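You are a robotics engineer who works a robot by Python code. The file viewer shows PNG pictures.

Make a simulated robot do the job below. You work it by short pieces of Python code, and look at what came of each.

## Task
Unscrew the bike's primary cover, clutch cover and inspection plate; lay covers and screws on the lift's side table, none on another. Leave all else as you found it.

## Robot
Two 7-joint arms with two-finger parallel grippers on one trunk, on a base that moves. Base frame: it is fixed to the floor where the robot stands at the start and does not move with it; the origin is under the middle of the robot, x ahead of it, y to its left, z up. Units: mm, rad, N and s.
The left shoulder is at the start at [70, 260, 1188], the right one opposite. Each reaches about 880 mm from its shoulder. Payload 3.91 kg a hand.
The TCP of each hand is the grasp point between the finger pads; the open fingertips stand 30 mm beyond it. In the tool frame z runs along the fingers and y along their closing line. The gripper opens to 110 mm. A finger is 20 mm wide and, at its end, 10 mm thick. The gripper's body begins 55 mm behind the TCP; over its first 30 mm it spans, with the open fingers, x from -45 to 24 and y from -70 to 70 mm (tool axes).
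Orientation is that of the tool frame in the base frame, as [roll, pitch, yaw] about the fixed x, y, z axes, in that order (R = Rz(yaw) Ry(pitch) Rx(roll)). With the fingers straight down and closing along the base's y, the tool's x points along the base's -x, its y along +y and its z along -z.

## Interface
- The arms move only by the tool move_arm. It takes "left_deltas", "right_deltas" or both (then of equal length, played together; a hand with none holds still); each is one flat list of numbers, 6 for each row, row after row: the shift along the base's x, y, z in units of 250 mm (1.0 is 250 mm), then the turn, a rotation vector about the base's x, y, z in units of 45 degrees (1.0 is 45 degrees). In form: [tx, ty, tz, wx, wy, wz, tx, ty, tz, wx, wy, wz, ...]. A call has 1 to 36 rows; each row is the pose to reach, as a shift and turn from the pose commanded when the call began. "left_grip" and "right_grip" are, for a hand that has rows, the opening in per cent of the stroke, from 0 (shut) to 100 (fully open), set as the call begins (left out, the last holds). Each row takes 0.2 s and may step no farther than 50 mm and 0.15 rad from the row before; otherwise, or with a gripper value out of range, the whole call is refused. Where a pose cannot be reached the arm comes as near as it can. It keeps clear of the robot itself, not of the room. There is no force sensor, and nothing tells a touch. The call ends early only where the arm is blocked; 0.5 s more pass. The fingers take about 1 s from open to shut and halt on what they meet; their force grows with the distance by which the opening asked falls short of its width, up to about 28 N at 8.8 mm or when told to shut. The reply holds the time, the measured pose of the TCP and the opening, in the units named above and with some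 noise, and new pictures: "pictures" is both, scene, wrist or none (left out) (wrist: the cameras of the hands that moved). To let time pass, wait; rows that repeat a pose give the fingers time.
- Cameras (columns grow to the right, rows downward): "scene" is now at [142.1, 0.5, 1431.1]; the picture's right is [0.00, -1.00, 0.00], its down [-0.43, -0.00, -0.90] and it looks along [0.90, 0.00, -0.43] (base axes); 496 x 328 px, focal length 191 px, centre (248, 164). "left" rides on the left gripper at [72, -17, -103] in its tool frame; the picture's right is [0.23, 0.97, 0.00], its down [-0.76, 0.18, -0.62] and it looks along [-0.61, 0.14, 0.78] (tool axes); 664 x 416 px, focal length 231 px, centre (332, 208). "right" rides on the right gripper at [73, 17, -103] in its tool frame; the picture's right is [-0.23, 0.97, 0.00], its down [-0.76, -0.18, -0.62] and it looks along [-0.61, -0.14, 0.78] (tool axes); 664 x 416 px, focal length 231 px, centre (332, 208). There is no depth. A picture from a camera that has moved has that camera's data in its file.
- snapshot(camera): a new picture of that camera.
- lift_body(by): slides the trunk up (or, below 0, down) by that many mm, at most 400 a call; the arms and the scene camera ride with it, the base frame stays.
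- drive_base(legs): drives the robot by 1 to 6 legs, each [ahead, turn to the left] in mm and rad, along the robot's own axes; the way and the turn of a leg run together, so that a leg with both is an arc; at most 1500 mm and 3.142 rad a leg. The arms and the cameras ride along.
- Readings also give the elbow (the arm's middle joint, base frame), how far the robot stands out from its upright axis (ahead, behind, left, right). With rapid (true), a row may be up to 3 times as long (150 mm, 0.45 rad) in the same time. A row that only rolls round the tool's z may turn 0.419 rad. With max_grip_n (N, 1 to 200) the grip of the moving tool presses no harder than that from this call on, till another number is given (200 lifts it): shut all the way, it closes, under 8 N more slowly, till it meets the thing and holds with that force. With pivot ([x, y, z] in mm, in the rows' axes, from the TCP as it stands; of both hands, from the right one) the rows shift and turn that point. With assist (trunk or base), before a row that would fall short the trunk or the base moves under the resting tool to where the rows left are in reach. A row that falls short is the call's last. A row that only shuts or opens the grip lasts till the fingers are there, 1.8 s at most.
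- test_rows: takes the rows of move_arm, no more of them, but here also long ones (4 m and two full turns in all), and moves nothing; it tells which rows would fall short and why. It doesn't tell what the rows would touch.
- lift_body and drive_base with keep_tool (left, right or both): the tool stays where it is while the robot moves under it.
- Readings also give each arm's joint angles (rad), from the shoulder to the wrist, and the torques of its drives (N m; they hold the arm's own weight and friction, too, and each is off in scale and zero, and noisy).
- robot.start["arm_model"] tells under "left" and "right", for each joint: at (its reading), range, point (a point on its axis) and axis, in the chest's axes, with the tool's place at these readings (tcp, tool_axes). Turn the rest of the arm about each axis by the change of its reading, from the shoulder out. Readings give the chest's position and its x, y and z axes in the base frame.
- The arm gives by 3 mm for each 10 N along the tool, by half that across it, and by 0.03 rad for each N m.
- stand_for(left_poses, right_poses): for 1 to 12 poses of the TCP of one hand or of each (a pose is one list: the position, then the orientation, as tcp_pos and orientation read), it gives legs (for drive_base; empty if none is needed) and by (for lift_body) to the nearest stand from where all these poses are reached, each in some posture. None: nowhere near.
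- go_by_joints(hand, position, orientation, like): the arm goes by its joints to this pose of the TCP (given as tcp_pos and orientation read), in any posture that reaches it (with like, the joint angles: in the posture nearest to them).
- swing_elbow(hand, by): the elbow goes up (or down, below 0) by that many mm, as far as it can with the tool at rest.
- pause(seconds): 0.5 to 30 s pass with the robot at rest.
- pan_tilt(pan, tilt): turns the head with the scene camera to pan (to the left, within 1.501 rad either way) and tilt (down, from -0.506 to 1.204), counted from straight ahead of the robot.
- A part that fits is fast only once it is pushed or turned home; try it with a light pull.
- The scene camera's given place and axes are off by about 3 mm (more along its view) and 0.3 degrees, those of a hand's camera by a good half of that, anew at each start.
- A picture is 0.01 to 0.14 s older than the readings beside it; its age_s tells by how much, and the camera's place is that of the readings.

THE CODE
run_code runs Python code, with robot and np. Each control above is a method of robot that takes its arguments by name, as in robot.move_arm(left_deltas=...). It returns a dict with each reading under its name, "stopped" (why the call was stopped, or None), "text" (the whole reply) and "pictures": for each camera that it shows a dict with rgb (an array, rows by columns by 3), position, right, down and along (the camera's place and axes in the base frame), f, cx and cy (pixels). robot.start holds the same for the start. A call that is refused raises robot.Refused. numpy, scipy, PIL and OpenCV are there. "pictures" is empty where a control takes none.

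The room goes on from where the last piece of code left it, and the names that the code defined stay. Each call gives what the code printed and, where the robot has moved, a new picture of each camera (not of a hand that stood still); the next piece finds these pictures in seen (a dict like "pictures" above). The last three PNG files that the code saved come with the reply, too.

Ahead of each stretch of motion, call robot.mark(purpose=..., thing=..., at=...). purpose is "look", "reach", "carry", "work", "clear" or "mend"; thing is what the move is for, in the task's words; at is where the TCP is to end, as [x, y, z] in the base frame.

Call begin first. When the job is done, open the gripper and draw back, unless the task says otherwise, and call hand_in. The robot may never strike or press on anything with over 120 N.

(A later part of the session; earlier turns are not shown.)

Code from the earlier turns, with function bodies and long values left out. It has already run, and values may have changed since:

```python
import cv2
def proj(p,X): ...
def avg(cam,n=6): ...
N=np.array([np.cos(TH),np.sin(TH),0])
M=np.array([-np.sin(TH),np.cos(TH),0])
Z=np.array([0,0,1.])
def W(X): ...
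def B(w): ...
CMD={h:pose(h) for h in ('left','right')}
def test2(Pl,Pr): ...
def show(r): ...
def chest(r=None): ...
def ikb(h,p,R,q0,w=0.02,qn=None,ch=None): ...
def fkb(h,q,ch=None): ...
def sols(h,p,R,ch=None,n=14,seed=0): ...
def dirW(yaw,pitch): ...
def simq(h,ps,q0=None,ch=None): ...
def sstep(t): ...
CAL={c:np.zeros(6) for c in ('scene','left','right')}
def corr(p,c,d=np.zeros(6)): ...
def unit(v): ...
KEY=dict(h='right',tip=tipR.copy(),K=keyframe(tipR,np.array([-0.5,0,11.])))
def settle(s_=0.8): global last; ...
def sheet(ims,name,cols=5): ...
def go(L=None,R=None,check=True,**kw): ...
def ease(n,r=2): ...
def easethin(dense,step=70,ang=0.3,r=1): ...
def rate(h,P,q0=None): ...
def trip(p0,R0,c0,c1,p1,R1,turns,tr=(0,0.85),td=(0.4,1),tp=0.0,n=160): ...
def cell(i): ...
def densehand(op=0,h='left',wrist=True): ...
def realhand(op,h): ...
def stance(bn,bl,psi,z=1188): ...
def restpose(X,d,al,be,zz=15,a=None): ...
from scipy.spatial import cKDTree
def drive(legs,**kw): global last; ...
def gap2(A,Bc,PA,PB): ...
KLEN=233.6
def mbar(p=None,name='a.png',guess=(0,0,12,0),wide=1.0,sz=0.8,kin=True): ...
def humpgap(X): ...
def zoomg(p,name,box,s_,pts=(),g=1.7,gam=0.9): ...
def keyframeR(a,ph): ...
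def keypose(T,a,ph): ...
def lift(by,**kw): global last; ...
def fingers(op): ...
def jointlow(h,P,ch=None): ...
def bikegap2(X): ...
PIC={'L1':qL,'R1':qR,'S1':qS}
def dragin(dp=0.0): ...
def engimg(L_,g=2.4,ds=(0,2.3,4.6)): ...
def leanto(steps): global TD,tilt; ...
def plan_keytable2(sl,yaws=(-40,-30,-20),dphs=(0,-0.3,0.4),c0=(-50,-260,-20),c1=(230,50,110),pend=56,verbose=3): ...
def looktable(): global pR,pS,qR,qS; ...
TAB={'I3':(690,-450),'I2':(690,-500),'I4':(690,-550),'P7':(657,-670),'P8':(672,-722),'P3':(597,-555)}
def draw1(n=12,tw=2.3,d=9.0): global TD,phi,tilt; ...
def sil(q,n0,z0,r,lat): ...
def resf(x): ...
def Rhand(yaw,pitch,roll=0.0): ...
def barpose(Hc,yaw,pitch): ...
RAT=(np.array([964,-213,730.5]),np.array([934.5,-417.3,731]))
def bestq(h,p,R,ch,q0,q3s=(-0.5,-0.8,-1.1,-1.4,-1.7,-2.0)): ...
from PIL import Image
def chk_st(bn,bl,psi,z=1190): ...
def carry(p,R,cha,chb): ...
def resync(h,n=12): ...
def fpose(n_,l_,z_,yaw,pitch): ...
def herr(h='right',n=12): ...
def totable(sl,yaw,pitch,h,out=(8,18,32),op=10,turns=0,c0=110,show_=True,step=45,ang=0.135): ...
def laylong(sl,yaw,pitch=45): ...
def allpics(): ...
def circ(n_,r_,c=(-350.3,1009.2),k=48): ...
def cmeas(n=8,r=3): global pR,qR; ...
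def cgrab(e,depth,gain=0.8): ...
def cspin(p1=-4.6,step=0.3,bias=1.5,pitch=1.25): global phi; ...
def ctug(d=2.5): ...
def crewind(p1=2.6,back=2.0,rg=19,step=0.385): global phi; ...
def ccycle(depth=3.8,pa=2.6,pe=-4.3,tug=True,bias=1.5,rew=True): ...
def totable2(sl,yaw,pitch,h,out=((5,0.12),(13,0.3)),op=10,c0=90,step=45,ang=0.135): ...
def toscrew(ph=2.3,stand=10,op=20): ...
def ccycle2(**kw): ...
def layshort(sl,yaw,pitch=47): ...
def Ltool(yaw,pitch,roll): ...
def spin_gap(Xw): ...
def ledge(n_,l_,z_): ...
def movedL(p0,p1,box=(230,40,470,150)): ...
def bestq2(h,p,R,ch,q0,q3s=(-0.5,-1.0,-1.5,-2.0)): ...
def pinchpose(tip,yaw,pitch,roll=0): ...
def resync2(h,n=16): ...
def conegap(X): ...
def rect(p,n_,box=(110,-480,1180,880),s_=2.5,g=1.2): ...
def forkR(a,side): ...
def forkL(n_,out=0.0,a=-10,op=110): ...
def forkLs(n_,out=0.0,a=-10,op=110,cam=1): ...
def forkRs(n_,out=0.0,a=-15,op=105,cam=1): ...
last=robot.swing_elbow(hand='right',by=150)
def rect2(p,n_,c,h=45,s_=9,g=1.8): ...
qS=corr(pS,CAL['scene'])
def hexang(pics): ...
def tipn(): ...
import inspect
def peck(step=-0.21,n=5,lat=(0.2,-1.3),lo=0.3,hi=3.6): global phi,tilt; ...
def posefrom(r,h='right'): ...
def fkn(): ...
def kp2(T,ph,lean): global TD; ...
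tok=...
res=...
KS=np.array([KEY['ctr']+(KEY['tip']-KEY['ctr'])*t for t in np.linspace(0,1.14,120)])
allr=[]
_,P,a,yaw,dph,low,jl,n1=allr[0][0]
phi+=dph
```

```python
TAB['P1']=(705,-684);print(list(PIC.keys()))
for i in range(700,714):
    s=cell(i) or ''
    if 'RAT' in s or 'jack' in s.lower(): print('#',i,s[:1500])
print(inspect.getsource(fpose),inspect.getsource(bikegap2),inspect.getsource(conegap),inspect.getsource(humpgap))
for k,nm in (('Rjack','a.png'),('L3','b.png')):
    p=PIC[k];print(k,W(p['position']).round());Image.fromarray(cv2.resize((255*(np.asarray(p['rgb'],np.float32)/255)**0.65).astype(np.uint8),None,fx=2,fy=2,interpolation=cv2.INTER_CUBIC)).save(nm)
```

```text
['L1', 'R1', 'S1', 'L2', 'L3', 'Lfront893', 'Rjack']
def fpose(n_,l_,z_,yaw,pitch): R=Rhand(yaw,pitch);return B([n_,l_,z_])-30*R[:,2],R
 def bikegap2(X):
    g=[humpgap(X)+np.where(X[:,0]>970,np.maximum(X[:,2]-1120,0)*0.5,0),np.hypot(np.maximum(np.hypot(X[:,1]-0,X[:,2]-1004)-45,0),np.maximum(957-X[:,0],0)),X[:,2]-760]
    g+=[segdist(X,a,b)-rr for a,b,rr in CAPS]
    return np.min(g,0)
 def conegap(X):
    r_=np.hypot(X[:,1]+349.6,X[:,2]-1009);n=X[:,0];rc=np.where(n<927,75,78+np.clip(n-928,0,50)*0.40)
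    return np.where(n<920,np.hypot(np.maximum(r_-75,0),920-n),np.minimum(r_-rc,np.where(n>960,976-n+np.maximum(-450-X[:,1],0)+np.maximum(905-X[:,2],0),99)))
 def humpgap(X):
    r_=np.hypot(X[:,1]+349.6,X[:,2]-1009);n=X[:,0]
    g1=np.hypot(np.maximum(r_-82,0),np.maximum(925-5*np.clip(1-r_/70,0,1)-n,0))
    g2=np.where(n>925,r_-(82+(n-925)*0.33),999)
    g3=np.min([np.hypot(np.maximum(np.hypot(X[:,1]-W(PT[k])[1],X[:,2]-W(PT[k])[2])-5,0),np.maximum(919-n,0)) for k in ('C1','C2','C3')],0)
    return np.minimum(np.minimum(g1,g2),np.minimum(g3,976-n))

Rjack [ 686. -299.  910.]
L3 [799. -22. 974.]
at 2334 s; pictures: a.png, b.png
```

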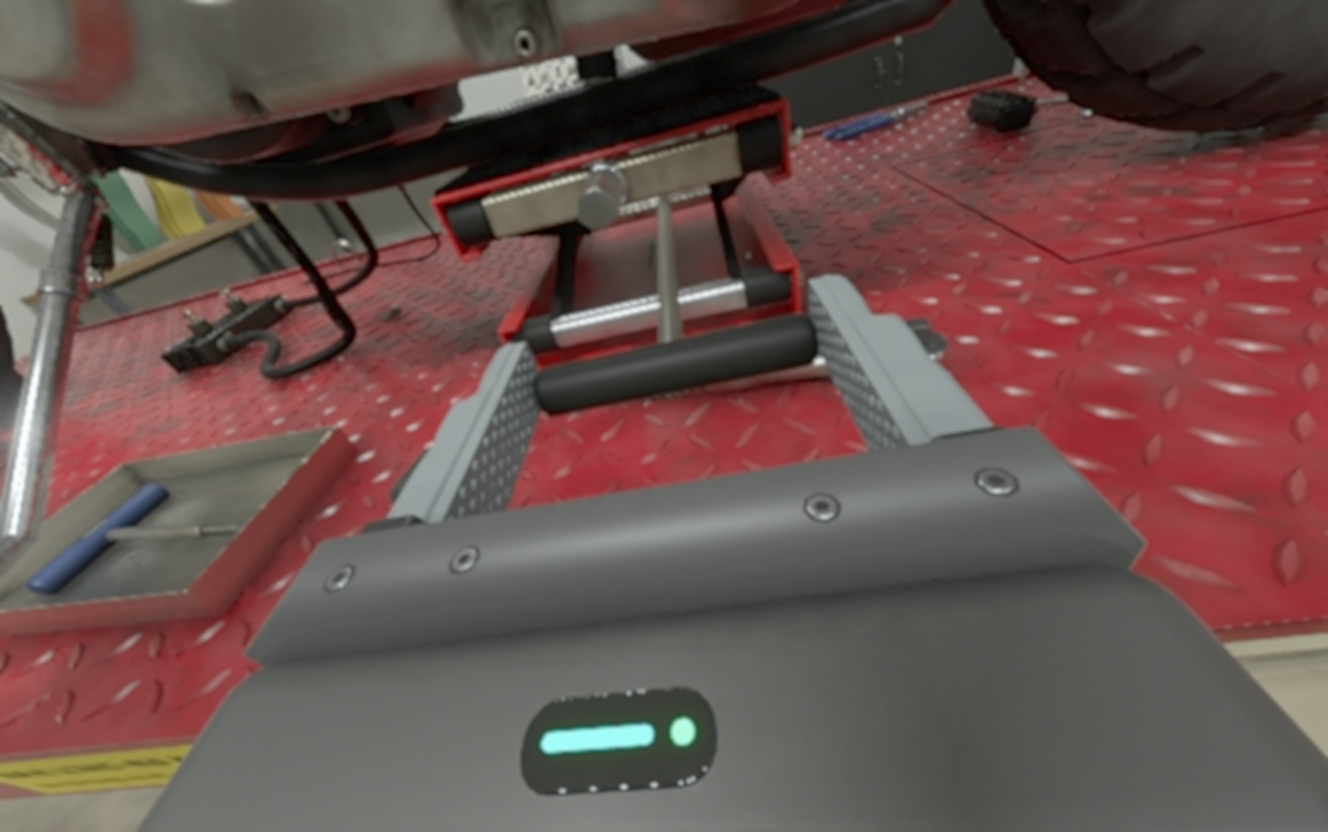

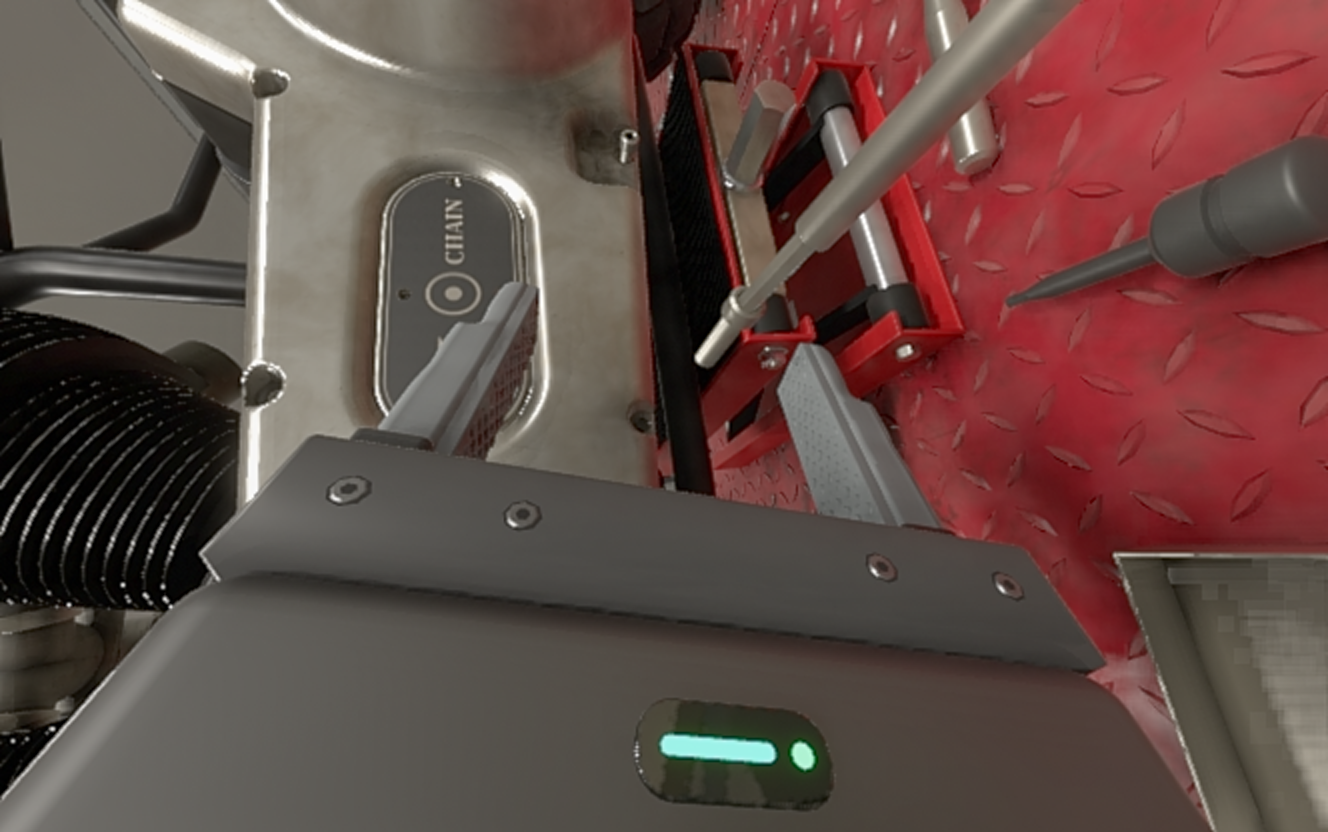

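```python
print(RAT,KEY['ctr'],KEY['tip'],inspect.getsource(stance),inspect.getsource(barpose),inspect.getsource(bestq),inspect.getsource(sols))
def uv2(y): return np.array([np.cos(np.radians(y)),np.sin(np.radians(y))])
PV=np.array([1028,-310.])
Us=[barpose([*(PV-d*uv2(y)),736],y,32) for y,d in ((-17,255),(-17,160),(-17,82),(15,80),(50,100),(65,150),(65,250))]
Gs=[fpose(941.5,-345,728.5,80.3,55),fpose(899.5,-592,733,80.3,55)]
for st in ((320,-50,-0.1,1190),(320,-50,-0.1,1120),(380,-50,-0.1,1150),(380,-60,0.1,1150),(283,-24,-0.35,1120)):
    ch=stance(*st[:3],z=st[3]);print(st)
    for nm,Ps,q in (('U',Us,np.array([0.7,0.3,-0.8,1.6,0.6,-0.4,-2.6])),('G',Gs,np.array([0.9,0.8,-1.3,1.3,0.9,-0.9,-2.0]))):
        for p,R in Ps:
            q,e,er=ikb('right',p,R,q,w=0.01,ch=ch);JJ=W(np.array(fkb('right',q,ch)[2]));print('  ',nm,q.round(2),round(e,1),round(er,2),'elbow',JJ[3].round(),'wrist',JJ[5].round())
```

```text
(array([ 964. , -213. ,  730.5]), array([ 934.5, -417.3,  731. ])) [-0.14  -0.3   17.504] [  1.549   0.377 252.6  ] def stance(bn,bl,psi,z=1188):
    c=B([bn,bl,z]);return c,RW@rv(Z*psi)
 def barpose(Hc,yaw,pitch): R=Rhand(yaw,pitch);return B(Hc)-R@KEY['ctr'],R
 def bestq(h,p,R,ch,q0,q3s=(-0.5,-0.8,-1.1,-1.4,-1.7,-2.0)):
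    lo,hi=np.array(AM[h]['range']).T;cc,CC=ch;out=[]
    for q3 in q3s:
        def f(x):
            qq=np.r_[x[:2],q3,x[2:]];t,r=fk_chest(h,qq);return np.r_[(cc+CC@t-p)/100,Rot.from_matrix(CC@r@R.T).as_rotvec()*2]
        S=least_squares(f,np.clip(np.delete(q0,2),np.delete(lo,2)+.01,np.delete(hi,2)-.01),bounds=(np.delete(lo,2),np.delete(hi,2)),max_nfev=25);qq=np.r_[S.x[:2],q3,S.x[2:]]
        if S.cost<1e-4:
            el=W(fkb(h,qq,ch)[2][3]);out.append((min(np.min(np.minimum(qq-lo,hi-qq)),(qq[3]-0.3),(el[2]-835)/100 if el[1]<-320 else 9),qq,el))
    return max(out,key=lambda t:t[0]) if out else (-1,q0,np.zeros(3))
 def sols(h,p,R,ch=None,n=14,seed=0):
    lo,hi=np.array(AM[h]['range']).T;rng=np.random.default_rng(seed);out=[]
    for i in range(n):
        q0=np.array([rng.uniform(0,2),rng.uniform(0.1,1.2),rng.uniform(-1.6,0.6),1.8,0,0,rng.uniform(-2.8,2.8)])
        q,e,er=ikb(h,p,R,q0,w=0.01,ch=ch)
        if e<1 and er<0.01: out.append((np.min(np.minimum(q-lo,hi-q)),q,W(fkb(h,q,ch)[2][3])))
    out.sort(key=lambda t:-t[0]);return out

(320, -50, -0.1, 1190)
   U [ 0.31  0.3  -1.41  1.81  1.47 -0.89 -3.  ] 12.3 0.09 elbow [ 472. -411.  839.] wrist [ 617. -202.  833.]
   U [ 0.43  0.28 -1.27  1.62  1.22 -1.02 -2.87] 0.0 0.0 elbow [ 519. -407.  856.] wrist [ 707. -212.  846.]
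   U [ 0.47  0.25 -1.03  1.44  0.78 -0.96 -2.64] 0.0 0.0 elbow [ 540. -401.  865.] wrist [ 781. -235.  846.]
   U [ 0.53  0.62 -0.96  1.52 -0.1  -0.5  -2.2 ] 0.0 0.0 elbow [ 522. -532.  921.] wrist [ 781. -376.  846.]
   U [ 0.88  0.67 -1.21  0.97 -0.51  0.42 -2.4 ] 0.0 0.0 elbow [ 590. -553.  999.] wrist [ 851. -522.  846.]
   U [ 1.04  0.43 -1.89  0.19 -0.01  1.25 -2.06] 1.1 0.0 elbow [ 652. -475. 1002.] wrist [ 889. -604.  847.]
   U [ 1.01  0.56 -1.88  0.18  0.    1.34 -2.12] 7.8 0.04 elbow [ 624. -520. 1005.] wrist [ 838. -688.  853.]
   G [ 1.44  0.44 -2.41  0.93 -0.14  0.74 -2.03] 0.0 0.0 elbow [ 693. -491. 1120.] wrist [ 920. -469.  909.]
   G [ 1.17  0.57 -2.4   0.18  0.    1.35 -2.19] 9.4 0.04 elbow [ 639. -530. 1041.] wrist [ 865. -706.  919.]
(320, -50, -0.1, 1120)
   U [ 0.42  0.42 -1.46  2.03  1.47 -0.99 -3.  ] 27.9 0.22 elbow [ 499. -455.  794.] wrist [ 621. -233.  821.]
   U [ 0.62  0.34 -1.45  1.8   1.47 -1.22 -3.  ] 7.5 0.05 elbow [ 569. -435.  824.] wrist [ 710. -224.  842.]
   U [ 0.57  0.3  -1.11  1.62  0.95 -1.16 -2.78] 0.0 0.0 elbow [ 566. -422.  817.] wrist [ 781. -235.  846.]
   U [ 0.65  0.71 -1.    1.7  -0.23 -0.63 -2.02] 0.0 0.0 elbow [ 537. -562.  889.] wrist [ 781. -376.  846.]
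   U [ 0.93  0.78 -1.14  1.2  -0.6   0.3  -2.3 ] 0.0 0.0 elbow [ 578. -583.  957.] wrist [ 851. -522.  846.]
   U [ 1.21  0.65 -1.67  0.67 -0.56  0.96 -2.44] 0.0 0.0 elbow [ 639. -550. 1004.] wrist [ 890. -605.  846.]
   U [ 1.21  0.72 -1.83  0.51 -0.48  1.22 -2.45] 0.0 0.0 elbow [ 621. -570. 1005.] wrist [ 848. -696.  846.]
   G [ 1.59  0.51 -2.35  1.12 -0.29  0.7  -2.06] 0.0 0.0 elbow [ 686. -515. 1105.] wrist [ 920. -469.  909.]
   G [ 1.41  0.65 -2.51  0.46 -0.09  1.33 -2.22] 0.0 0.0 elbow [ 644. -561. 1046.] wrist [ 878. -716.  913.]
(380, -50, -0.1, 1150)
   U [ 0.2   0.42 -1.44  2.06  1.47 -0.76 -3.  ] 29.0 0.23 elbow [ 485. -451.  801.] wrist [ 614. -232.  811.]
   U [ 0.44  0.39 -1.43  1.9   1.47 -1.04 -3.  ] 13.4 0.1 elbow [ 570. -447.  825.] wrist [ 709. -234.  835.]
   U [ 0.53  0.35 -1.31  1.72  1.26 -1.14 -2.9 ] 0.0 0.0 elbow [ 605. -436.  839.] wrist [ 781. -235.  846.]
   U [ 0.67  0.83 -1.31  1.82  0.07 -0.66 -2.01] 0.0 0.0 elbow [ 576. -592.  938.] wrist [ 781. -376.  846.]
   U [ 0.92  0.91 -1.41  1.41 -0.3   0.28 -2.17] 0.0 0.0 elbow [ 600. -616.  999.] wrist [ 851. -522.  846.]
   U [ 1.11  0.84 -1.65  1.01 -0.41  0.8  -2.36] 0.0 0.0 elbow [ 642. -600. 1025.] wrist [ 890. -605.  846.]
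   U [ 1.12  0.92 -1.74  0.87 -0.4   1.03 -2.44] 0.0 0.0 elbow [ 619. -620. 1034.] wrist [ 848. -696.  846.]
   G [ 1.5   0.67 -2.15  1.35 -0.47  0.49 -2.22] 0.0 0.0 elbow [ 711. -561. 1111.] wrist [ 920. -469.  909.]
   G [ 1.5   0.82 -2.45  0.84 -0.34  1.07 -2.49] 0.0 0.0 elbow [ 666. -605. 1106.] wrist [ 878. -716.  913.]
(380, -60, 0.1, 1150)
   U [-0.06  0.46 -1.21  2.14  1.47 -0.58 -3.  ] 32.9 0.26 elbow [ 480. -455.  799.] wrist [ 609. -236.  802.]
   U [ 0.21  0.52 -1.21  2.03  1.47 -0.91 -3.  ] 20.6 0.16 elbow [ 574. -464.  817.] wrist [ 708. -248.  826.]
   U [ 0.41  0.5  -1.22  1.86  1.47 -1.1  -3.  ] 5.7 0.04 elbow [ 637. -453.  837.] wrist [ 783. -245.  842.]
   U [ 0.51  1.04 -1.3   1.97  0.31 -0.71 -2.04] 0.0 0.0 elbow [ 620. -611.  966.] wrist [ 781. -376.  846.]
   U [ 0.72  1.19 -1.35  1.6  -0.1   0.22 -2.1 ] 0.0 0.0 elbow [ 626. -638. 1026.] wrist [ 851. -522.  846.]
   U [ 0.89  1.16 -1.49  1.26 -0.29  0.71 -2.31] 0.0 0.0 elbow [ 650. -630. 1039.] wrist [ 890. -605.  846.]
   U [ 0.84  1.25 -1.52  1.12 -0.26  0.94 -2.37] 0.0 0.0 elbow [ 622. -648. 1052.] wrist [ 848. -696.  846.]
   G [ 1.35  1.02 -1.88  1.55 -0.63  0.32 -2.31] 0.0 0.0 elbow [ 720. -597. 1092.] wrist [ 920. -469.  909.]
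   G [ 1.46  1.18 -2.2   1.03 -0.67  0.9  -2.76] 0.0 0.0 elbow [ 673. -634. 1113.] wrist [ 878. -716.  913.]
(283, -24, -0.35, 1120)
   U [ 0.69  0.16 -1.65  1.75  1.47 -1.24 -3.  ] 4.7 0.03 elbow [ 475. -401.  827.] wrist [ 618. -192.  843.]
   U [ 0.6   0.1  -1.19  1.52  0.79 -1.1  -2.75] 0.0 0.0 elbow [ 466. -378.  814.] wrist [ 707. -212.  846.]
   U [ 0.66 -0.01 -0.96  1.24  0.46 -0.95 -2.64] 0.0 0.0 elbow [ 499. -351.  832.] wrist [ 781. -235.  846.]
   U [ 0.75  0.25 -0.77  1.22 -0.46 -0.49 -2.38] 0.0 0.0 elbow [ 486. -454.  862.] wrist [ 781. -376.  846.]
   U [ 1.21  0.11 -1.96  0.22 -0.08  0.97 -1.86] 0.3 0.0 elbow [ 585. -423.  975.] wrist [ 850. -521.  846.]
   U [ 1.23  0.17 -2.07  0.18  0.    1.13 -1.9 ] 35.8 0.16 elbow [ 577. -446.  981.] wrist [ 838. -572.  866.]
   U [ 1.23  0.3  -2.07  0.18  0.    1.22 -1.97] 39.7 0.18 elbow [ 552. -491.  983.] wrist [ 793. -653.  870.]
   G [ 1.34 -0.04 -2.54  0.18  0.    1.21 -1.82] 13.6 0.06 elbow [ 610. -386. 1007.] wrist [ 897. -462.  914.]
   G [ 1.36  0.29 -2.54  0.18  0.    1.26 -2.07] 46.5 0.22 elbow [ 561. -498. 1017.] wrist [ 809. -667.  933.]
at 2334 s; pictures: none, as the robot has not moved
```

```python
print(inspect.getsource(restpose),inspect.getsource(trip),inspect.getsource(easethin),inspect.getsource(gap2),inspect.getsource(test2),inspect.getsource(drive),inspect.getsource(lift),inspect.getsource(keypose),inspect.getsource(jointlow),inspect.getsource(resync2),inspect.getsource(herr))
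def topview(q,z,box,s_=2.0,g=1.3,grid=50):
    n0,n1,l0,l1=box;nn=np.arange(n1,n0,-1/s_);la=np.arange(l0,l1,-1/s_);LA,NN=np.meshgrid(la,nn);Xs=NN[...,None]*N+LA[...,None]*M+z*Z
    U=proj(q,Xs.reshape(-1,3)).reshape(*LA.shape,2).astype(np.float32);im=cv2.remap(np.asarray(q['rgb'],np.float32),U[...,0]-0.5,U[...,1]-0.5,cv2.INTER_CUBIC);im=(255*np.clip(im/255*g,0,1)**0.8).astype(np.uint8).copy()
    for a in np.arange(np.ceil(n0/grid)*grid,n1,grid):
        cv2.putText(im,'%d'%a,(2,int((n1-a)*s_)+4),0,0.4,(255,255,0),1)
        for b in np.arange(np.floor(l0/grid)*grid,l1,-grid): cv2.drawMarker(im,(int((l0-b)*s_),int((n1-a)*s_)),(0,255,0),cv2.MARKER_CROSS,5,1)
    for b in np.arange(np.floor(l0/grid)*grid,l1,-grid): cv2.putText(im,'%d'%b,(int((l0-b)*s_)-15,12),0,0.4,(255,255,0),1)
    return im
Image.fromarray(topview(qS,730,(700,1200,-60,-1000),1.4)).save('a.png')
```

```text
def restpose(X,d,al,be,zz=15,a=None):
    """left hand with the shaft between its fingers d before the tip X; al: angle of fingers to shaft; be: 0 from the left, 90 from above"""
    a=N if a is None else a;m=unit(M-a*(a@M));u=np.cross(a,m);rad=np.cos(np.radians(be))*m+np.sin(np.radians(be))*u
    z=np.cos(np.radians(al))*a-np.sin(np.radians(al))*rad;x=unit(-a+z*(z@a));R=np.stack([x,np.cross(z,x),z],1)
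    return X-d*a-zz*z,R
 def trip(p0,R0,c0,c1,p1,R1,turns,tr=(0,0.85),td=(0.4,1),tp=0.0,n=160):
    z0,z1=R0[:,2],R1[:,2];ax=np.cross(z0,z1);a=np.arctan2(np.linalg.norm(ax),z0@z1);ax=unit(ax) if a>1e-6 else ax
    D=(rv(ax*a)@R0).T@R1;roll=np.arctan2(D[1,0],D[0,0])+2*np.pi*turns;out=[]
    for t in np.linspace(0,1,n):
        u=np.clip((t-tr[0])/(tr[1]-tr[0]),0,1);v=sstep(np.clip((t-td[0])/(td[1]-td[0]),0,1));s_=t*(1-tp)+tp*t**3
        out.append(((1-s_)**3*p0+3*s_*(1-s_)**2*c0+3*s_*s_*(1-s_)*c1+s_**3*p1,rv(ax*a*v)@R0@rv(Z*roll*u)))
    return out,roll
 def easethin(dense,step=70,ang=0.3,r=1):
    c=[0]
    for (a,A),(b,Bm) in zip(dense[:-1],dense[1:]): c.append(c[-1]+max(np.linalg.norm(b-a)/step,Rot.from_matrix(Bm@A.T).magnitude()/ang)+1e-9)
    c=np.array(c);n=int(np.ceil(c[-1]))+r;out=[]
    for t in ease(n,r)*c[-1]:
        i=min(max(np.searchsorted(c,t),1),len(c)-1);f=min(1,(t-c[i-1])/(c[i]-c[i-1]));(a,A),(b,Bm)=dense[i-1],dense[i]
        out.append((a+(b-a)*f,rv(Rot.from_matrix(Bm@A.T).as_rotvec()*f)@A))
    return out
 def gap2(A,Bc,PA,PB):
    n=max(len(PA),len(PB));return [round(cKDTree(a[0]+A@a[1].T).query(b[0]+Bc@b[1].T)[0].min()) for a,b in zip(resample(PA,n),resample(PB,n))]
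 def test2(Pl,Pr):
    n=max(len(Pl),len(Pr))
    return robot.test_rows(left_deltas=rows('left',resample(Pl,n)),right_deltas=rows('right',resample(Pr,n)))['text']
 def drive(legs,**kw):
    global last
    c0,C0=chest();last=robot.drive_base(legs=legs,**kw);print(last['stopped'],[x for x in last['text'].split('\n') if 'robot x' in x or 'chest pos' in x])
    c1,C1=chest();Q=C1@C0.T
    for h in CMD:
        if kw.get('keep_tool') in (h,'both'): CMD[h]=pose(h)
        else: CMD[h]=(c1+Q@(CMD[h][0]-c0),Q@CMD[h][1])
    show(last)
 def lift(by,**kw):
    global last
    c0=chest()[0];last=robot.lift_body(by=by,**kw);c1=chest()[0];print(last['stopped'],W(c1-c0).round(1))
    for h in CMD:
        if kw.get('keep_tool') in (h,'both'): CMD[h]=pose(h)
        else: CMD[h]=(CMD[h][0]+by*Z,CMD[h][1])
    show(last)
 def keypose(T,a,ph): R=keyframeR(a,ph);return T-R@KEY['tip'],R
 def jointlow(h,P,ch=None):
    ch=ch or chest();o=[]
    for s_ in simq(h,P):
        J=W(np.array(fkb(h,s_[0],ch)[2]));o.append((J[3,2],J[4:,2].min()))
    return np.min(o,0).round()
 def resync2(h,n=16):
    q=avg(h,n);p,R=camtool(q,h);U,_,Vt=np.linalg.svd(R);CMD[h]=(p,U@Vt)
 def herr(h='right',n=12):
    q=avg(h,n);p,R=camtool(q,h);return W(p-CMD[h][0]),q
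at 2334 s; pictures: a.png
```

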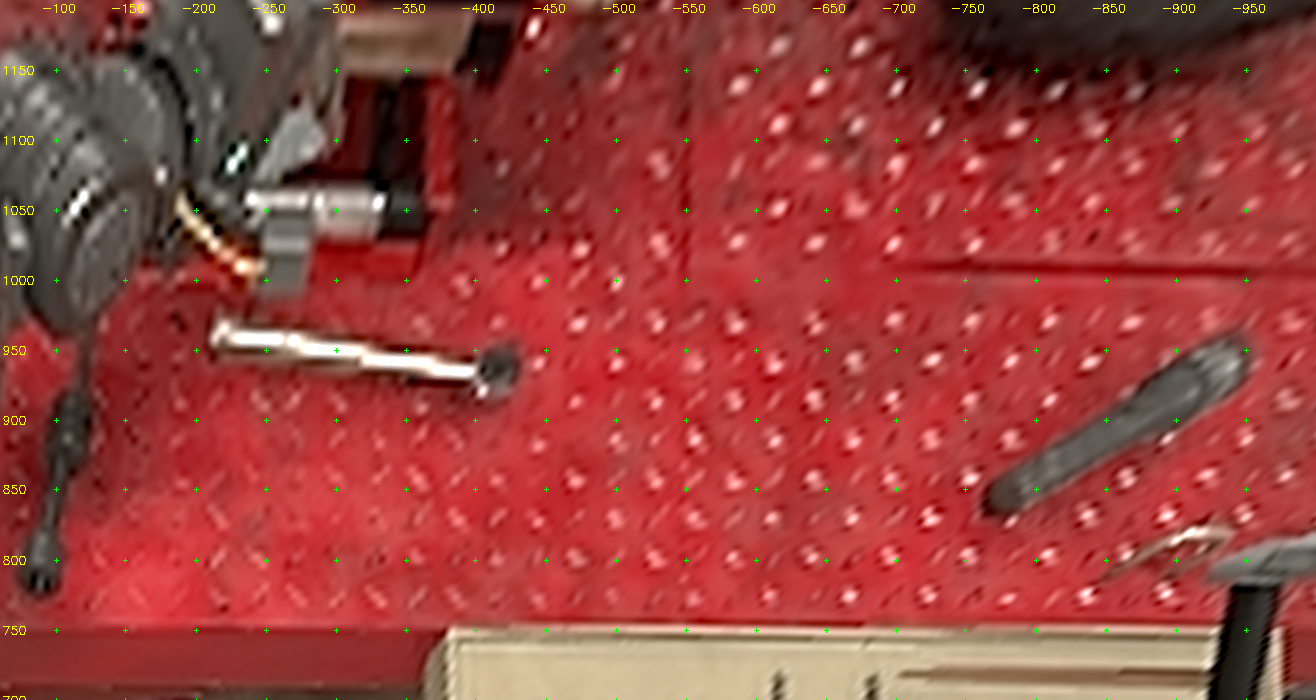

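```python
S2=(320,-50,-0.1,1160);ch2=stance(*S2[:3],z=S2[3]);c1_,C1_=chest();Q12=C1_@ch2[1].T
back=lambda pR:(c1_+Q12@(pR[0]-ch2[0]),Q12@pR[1])
def keybar(Hc,yaw,el=0.0):
    a=B(dirW(yaw,el));R=keyframeR(a,-np.pi)@KEY['K'].T;return B(Hc)-R@KEY['ctr'],R
HY=52;Hc2=np.array([785,-325,885.]);pRh=keybar(Hc2,HY);a2=B(dirW(HY,0));T2=B(Hc2)+KLEN*a2;pLh=restpose(T2,112,75,8,zz=15,a=a2)
print('tip',W(T2).round(),W(pRh[1][:,0]).round(2),'gap',gap2(densehand(50,'left'),realhand(110,'right'),[pLh],[pRh]),gap2(densehand(10,'left'),realhand(110,'right'),[pLh],[barpose(Hc2,HY,28)]),round(bikegap2(W(pLh[0]+realhand(50,'left')@pLh[1].T)).min()))
p1,R1=back(pRh);pl1,Rl1=back(pLh);print(W(p1).round(),W(pl1).round())
p0,R0=CMD['right'];pl,Rl=CMD['left'];KS=np.array([KEY['ctr']+(KEY['tip']-KEY['ctr'])*t for t in np.linspace(0,1,60)])
D,roll=trip(pl,Rl,pl-90*Rl[:,2],pl1-120*Rl1[:,2],pl1,Rl1,0,tr=(0.1,0.9),td=(0.1,0.9),n=80);PL=easethin(D,40,0.25);print('L',round(roll,2),rate('left',PL),tok('left',PL),[int(bikegap2(W(p+realhand(80,'left')@R.T)).min()) for p,R in PL])
for turns in (0,-1,1):
    D,roll=trip(p0,R0,p0+B([0,20,50]),p1+B([-10,-120,30]),p1,R1,turns,tr=(0.05,0.9),td=(0.0,0.85),n=100)
    if abs(roll)>3.2: continue
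    PR=easethin(D,40,0.14);print('R',round(roll,2),rate('right',PR),tok('right',PR),jointlow('right',PR));print([W(p+R@KEY['tip']).round().astype(int).tolist() for p,R in PR]);print(gap2(densehand(80,'left'),KS,PL,PR),test2(PL,PR)[:200])
```

```text
tip [ 929. -141.  885.] [0.01 0.01 1.  ] gap [13] [11] 74
[ 610. -311.  916.] [ 677. -193.  918.]
L -0.22 {'n': 9, 'err': np.float64(0.0), 'marg': np.float64(0.0), 'travel': np.float64(2.6), 'maxstep': np.float64(0.28), 'q': array([ 0.08, -0.4 , -0.75,  1.68,  0.57, -0.41,  1.09])} True [33, 66, 99, 123, 122, 120, 115, 105, 101]
R -1.69 {'n': 18, 'err': np.float64(0.0), 'marg': np.float64(0.49), 'travel': np.float64(3.0), 'maxstep': np.float64(0.18), 'q': array([ 0.23,  1.06, -0.73,  1.97, -0.05,  0.35, -2.26])} True [999. 918.]
[[708, -673, 761], [716, -649, 770], [726, -619, 779], [736, -585, 789], [745, -549, 800], [753, -511, 813], [758, -473, 826], [762, -435, 841], [765, -398, 856], [765, -361, 873], [763, -325, 889], [760, -290, 904], [756, -256, 917], [753, -223, 928], [750, -190, 932], [752, -159, 928], [755, -125, 919], [757, -106, 914]]
[479, 469, 448, 414, 377, 340, 305, 250, 201, 166, 134, 105, 74, 47, 28, 25, 35, 41] every row is in reach
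at 2334 s; pictures: scene
```

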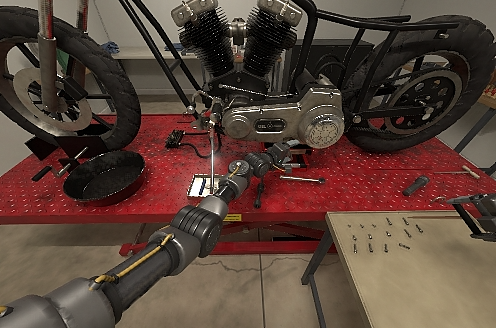

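```python
pLh=restpose(T2,98,86,8,zz=15,a=a2);pl1,Rl1=back(pLh)
g1=gap2(densehand(10,'left'),realhand(110,'right'),[pLh],[barpose(Hc2,HY,28)]);print(g1,gap2(densehand(50,'left'),realhand(110,'right'),[pLh],[pRh]))
D,roll=trip(pl,Rl,pl-90*Rl[:,2],pl1-120*Rl1[:,2],pl1,Rl1,0,tr=(0.1,0.9),td=(0.1,0.9),n=80);PL=easethin(D,28,0.14);print('L',round(roll,2),rate('left',PL),tok('left',PL))
PL=PL+[PL[-1]]*(len(PR)-len(PL)-3);g2=gap2(densehand(80,'left'),KS,PL,PR);t=test2(PL,PR);print(g2,t[:100],gap2(densehand(80,'left'),realhand(90,'right'),PL,PR)[-5:])
assert min(g1)>18 and min(g2)>14 and 'every row' in t
robot.mark(purpose='carry',thing='T-handle key: to the left hand, to free the right for the ratchet',at=[float(x) for x in p1])
go(L=PL,R=PR,quiet=True);phi=-np.pi
def legto(n_,l_,psi):
    """one arc-like set of legs (turn, ahead, turn) to a stance"""
    c,C=chest();w=W(c);ps0=np.arctan2(C[:,0]@M,C[:,0]@N);d=np.array([n_-w[0],l_-w[1]]);return w,ps0,np.linalg.norm(d),np.arctan2(d[1],d[0])
print(legto(*S2[:3]),last['robot x, y, heading'],last['stands out'])
pL=avg('left',6);q=corr(pL,CAL['left']);zoomg(pL,'a.png',(180,60,520,300),3,pts=[proj(q,CMD['right'][0]+CMD['right'][1]@k_) for k_ in KS[::6]],g=1.3)
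```

```text
[37] [38]
L -0.21 {'n': 12, 'err': np.float64(0.0), 'marg': np.float64(0.0), 'travel': np.float64(2.2), 'maxstep': np.float64(0.21), 'q': array([ 0.04, -0.4 , -0.49,  1.77,  0.1 , -0.55,  1.18])} True
[477, 470, 454, 420, 383, 346, 310, 275, 242, 207, 152, 109, 76, 49, 30, 26, 35, 42] every row is in reach [148, 123, 95, 64, 47]
(array([ 145.072,  -38.177, 1191.7  ]), np.float64(-0.06488309686806064), np.float64(175.3269999017106), np.float64(-0.06748769921377193)) [146.4, -8.3, 0.118] [584.0, 284.0, 323.0, 661.0]
at 2339 s; pictures: scene, right, left, a.png
```

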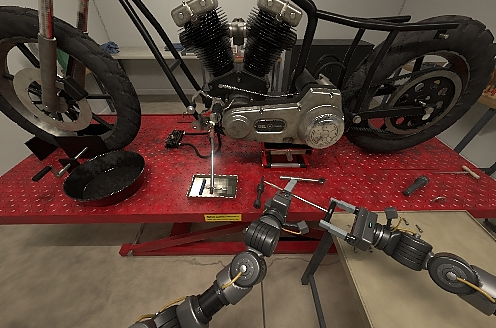

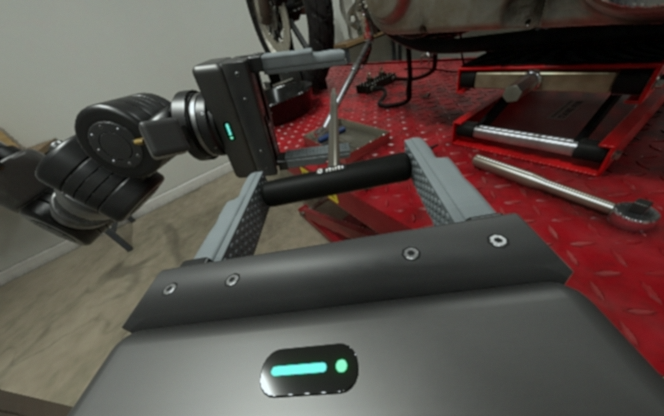

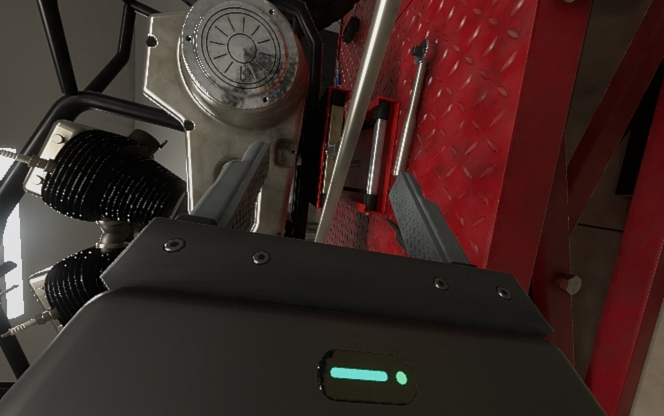

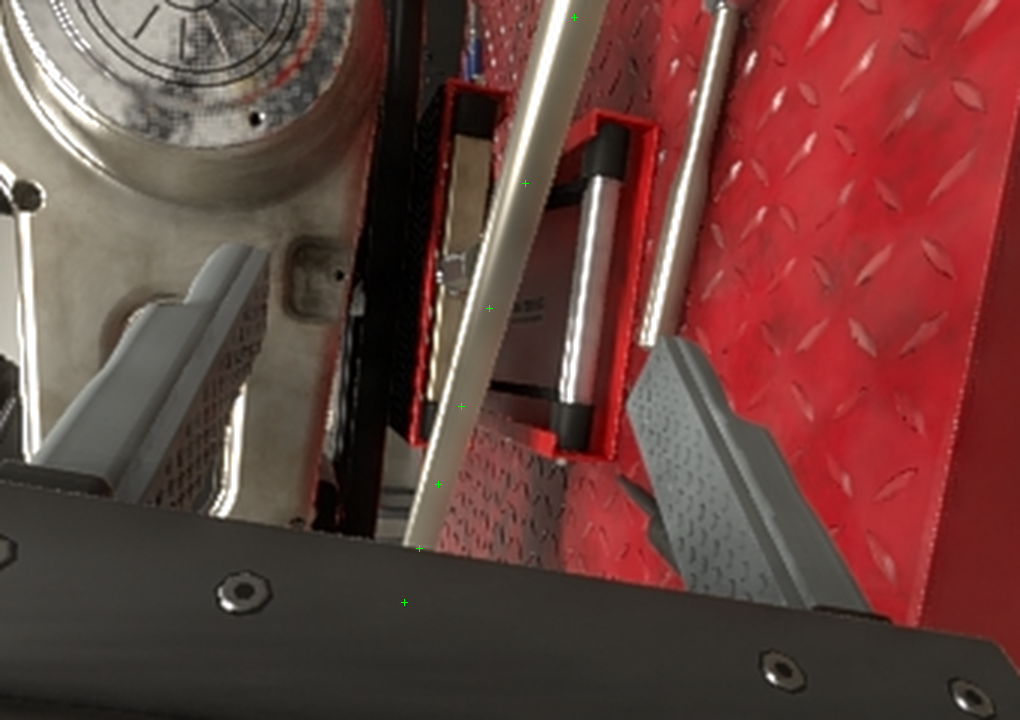

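```python
robot.mark(purpose='reach',thing='ratchet that blocks the way to the fallen screw',at=[float(x) for x in fpose(941.5,-345,728.5,80.3,55)[0]])
drive([[175,-0.035]]);print(legto(*S2[:3])[:2])
go(L=[CMD['left']],lg=0,quiet=True);settle(0.5);print(last['left_gripper_width']);assert 6.3<last['left_gripper_width']<9.5
go(R=[CMD['right']],rg=100,quiet=True);settle(0.5)
c_,t_=mbar(None,'b.png',guess=(KEY['ctr'][0],-1,KEY['ctr'][2],0),wide=0.8,kin=False)
HAND={'R':CMD['right'],'L':CMD['left'],'c':c_,'t':t_,'q':np.array(last['right_joint angles'])}
pR=avg('right',14);qR=corr(pR,CAL['right']);pL=avg('left',14);qL=corr(pL,CAL['left']);pS=avg('scene',12);qS=corr(pS,CAL['scene'])
sheet([topview(q,731,(880,1020,-180,-460),3.0,grid=20) for q in (qR,qL,qS)],'a.png',1);print(W(qR['position']).round(),W(qL['position']).round())
```

```text
None ['robot x, y, heading: [324.1, 5.2, 0.078]', 'chest position: [324.6, 6.4, 1192.0]']
t=2341.2 stopped=None
 left W=[ 854.1 -214.   916.1] err=[-1.7  0.3 -1.6] rot=[ 0.003 -0.001 -0.   ] grip=81.3 q=[ 0.34 -0.06 -1.    1.76  0.54 -0.63  1.57]
 right W=[ 773.2 -340.9  914.3] err=[-0.5  2.3 -1.8] rot=[0.002 0.003 0.003] grip=89.0 q=[ 0.22  1.05 -0.72  1.96 -0.07  0.35 -2.26]
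(array([ 320.331,  -52.861, 1192.   ]), np.float64(-0.10317440233962823))
7.5
 bar [-2.6 -1.5 17.5] turn -0.010 score 42;[ 722. -431.  991.] [ 730. -220.  948.]
at 2344 s; pictures: scene, right, left, b.png, a.png
```

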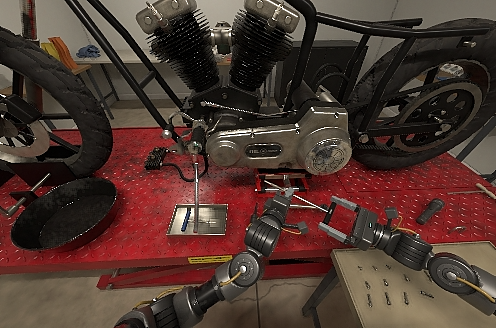

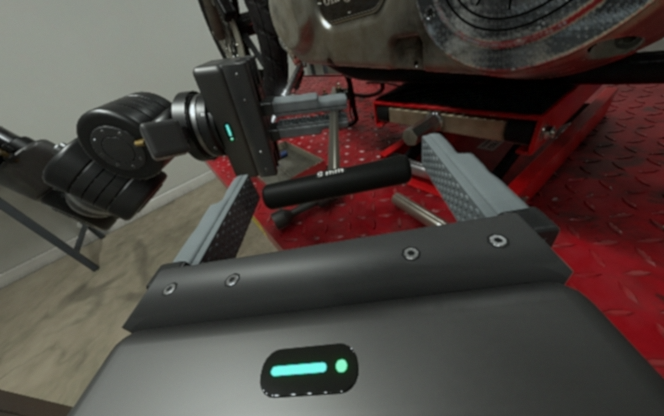

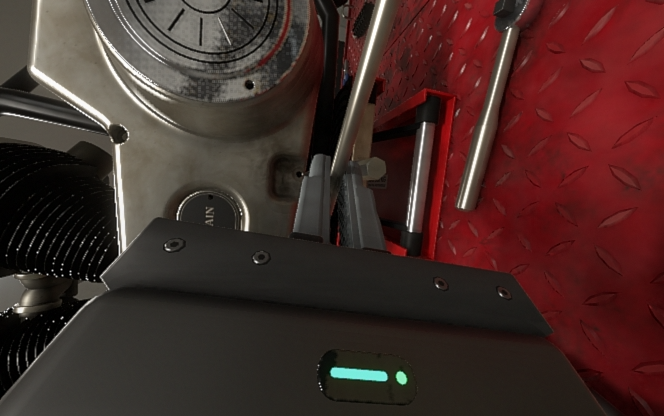

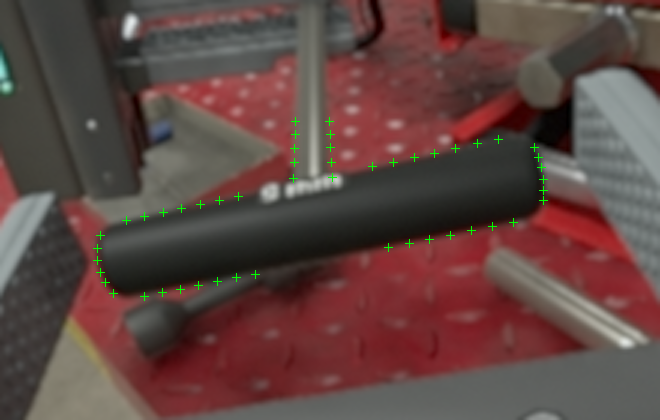

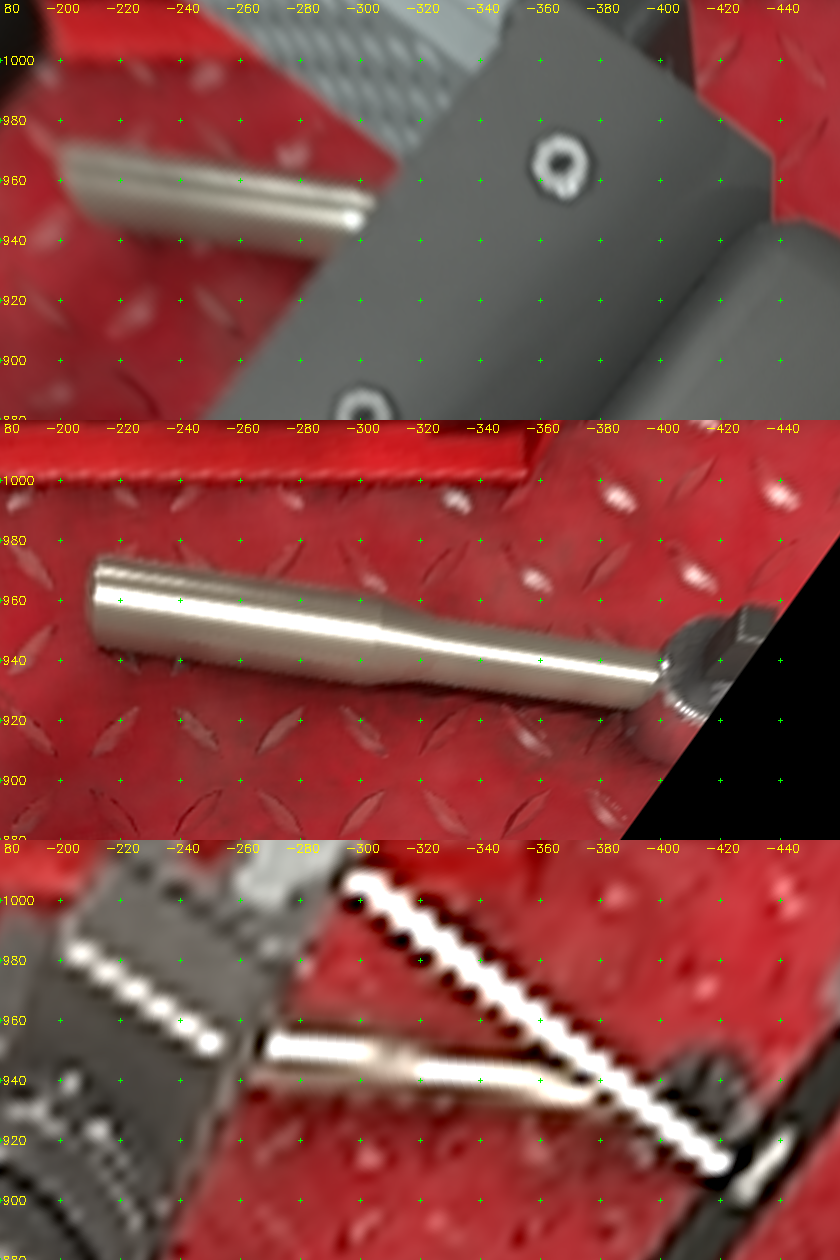

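```python
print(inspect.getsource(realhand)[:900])
RGP=(942.3,-329,728.8,81.0,55);pg,Rg=fpose(*RGP);HRr=realhand(40,'right')
def armpts(h,q,ch=None):
    J=np.array(fkb(h,q,ch or chest())[2]);t=fkb(h,q,ch or chest())[0]
    return np.vstack([J[3]+(J[5]-J[3])*s for s in np.linspace(0,1,8)]+[J[5]+(t-J[5])*s for s in (0.15,0.3,0.45)])
def armgap(h,P,q0=None): return [int(conegap(W(armpts(h,s_[0]))).min()-52) for s_ in simq(h,P,q0)]
p0,R0=CMD['right'];PA=[(p0-d*R0[:,2],R0) for d in (8,24,42)]
pa=PA[-1][0];pp=pg-45*Rg[:,2]
D,roll=trip(pa,R0,pa-25*R0[:,2]+B([20,-30,0]),pp-60*Rg[:,2]-25*N,pp,Rg,0,tr=(0,0.9),td=(0,0.9),n=80);PB=easethin(D,36,0.14)
PC=[(pp+(pg-pp)*t,Rg) for t in ease(4,1)]
PALL=PA+PB+PC;print(rate('right',PALL),tok('right',PALL));print([int(conegap(W(p+HRr@R.T)).min()) for p,R in PALL],armgap('right',PALL))
KW=HAND['R'][0]+np.vstack([KS,[KEY['ctr']+[0,y,0] for y in np.arange(-45,46,5.)]])@HAND['R'][1].T
print([int(cKDTree(KW).query(p+realhand(80,'right')@R.T)[0].min()) for p,R in PALL],W(pg+HRr@Rg.T)[:,2].min().round(1))
def ratpath(a,b,h=14,n=40):
    D=[]
    for t in np.linspace(0,1,n):
        u=sstep(np.clip((t-0.06)/0.88,0,1));v=sstep(np.clip((t-0.35)/0.6,0,1));x=np.array(a)+(np.array(b)-np.array(a))*u;x[3]=a[3]+(b[3]-a[3])*v;x[0]-=22*np.sin(np.pi*u)
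        x[2]+=h*sstep(np.clip(min(t,1-t)/0.12,0,1));D.append(fpose(*x))
    return D
RPK=(895,-620,729.3,25,55);PD=easethin(ratpath(RGP,RPK,n=120),32,0.12,r=2);qg=rate('right',PALL)['q'];print(rate('right',PD,qg),armgap('right',PD,qg))
print([(W(p+30*R[:,2]).round().astype(int).tolist(),W(p+30*R[:,2]+120*unit(R[:,2]*[1,1,0]))[:2].round().astype(int).tolist()) for p,R in PD])
```

```text
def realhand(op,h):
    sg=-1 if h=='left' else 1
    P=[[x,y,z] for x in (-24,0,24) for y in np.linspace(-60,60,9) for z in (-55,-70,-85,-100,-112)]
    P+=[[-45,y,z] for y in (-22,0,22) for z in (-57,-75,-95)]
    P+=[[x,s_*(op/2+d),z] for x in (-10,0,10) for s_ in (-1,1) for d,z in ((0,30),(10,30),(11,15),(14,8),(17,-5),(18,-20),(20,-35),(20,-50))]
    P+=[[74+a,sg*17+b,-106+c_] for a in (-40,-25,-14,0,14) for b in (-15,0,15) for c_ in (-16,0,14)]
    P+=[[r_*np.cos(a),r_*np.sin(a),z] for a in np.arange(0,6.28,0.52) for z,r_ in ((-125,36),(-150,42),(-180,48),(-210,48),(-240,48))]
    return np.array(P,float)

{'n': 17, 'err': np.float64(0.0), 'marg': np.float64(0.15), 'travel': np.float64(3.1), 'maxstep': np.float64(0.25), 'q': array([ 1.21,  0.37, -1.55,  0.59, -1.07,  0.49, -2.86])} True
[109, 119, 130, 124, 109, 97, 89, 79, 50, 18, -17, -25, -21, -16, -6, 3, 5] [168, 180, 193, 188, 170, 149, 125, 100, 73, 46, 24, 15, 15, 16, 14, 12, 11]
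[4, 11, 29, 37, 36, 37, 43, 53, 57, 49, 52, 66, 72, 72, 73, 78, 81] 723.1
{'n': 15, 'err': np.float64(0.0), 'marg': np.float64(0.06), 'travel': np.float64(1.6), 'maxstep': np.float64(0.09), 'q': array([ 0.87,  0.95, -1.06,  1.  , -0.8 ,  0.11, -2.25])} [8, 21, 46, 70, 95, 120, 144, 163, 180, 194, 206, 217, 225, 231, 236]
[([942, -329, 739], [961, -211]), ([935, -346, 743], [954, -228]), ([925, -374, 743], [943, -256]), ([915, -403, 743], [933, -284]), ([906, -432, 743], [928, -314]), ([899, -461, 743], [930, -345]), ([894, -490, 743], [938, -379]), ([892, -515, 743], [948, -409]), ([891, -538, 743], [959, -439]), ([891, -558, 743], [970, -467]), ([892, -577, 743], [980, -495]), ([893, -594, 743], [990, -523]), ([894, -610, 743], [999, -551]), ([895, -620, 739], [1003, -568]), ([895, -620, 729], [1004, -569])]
at 2344 s; pictures: scene
```

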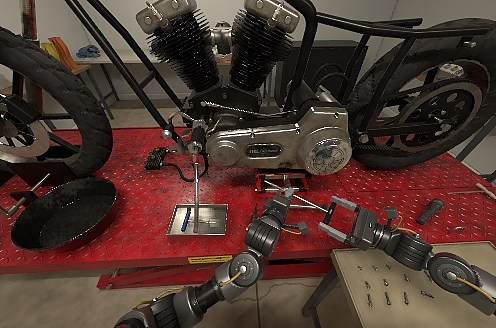

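```python
RGP=(941.6,-334,729.4,81.0,48);pg,Rg=fpose(*RGP);HRr=realhand(56,'right');hh=unit(Rg[:,2]*[1,1,0])
pp=pg-45*hh+16*Z
D,roll=trip(pa,R0,pa-25*R0[:,2]+B([0,-40,-30]),pp-110*hh+35*Z-45*N,pp,Rg,0,tr=(0,0.9),td=(0,0.8),n=80);PB=easethin(D,36,0.14)
PC=[(pg-45*hh*(1-t)+16*Z*(1-t)**1.5,Rg) for t in ease(5,1)]
PALL=PA+PB+PC;print(rate('right',PALL),tok('right',PALL));print([int(conegap(W(p+HRr@R.T)).min()) for p,R in PALL],armgap('right',PALL))
print([int(cKDTree(KW).query(p+realhand(80,'right')@R.T)[0].min()) for p,R in PALL],[int(W(p+HRr@R.T)[:,2].min()) for p,R in PALL])
RATP=np.vstack([B([930+18*np.cos(a),-413+18*np.sin(a),740]) for a in np.arange(0,6.28,0.4)]+[B([930,-413,751])]);print([int(cKDTree(RATP).query(p+np.vstack([HRr,fingers(56)])@R.T)[0].min()) for p,R in PALL])
RPK=(895,-620,729.9,25,48);PD=easethin(ratpath(RGP,RPK,h=10,n=120),32,0.12,r=2);qg=rate('right',PALL)['q'];print(rate('right',PD,qg),armgap('right',PD,qg),[int(conegap(W(p+HRr@R.T)).min()) for p,R in PD])
```

```text
{'n': 19, 'err': np.float64(0.0), 'marg': np.float64(0.08), 'travel': np.float64(3.4), 'maxstep': np.float64(0.25), 'q': array([ 1.21,  0.37, -1.66,  0.53, -0.96,  0.73, -2.83])} True
[102, 112, 124, 126, 125, 124, 125, 129, 102, 75, 57, 49, 33, 13, 14, 12, 11, 12, 12] [168, 180, 193, 198, 193, 182, 169, 153, 135, 115, 98, 88, 77, 47, 47, 47, 47, 40, 37]
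[4, 11, 29, 41, 57, 71, 84, 95, 107, 113, 109, 112, 112, 108, 106, 102, 98, 94, 93] [870, 871, 871, 865, 855, 849, 842, 827, 811, 793, 772, 756, 743, 738, 735, 730, 726, 723, 722]
[199, 201, 205, 197, 176, 156, 136, 116, 93, 66, 37, 13, 6, 17, 19, 22, 28, 22, 17]
{'n': 14, 'err': np.float64(0.0), 'marg': np.float64(0.08), 'travel': np.float64(1.8), 'maxstep': np.float64(0.12), 'q': array([ 0.78,  0.98, -1.02,  1.03, -0.66,  0.19, -2.25])} [35, 53, 80, 104, 127, 152, 175, 193, 208, 221, 231, 240, 244, 249] [8, 18, 38, 63, 90, 99, 99, 99, 99, 99, 99, 222, 230, 235]
at 2344 s; pictures: scene
```

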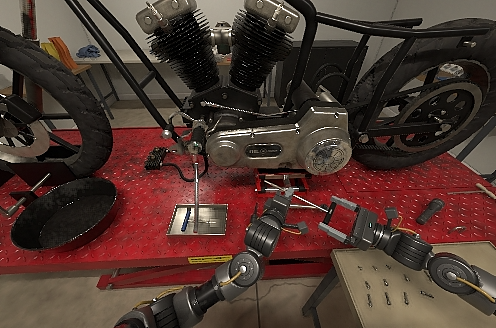

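```python
pp=pg-50*hh+22*Z
D,roll=trip(pa,R0,pa-25*R0[:,2]+B([10,-45,-25]),pp-95*hh+38*Z-18*N,pp,Rg,0,tr=(0,0.9),td=(0,0.8),n=80);PB=easethin(D,36,0.14)
g=[int(cKDTree(RATP).query(p+np.vstack([HRr,fingers(56)])@R.T)[0].min()) for p,R in PB];g2=[int(conegap(W(p+HRr@R.T)).min()) for p,R in PB];print(g,g2)
assert min(g)>10 and min(g2)>8 and tok('right',PA+PB)
go(R=PA,quiet=True);go(R=PB,rg=51,quiet=True);settle(0.5);show(last)
e,pR=herr();qR=corr(pR,CAL['right']);print(e.round(1));pL=avg('left',10);qL=corr(pL,CAL['left'])
sheet([topview(q,730.5,(880,1020,-180,-460),3.0,grid=20) for q in (qR,qL)],'a.png',1)
```

```text
[197, 175, 156, 136, 116, 96, 73, 47, 24, 13, 17] [124, 118, 114, 113, 116, 95, 69, 52, 43, 30, 14]
t=2348.4 stopped=None
 left W=[ 851.7 -213.2  917.1] err=[-4.1  1.1 -0.6] rot=[ 0.007 -0.003  0.001] grip=7.5 q=[ 0.34 -0.06 -1.    1.76  0.54 -0.63  1.56]
 right W=[ 930.1 -400.7  772.6] err=[-0.6  2.5 -1.1] rot=[0.005 0.007 0.001] grip=56.2 q=[ 1.27  0.49 -1.82  0.65 -0.86  0.83 -2.73]
[0.8 1.2 0.8]
at 2348 s; pictures: scene, right, a.png
```

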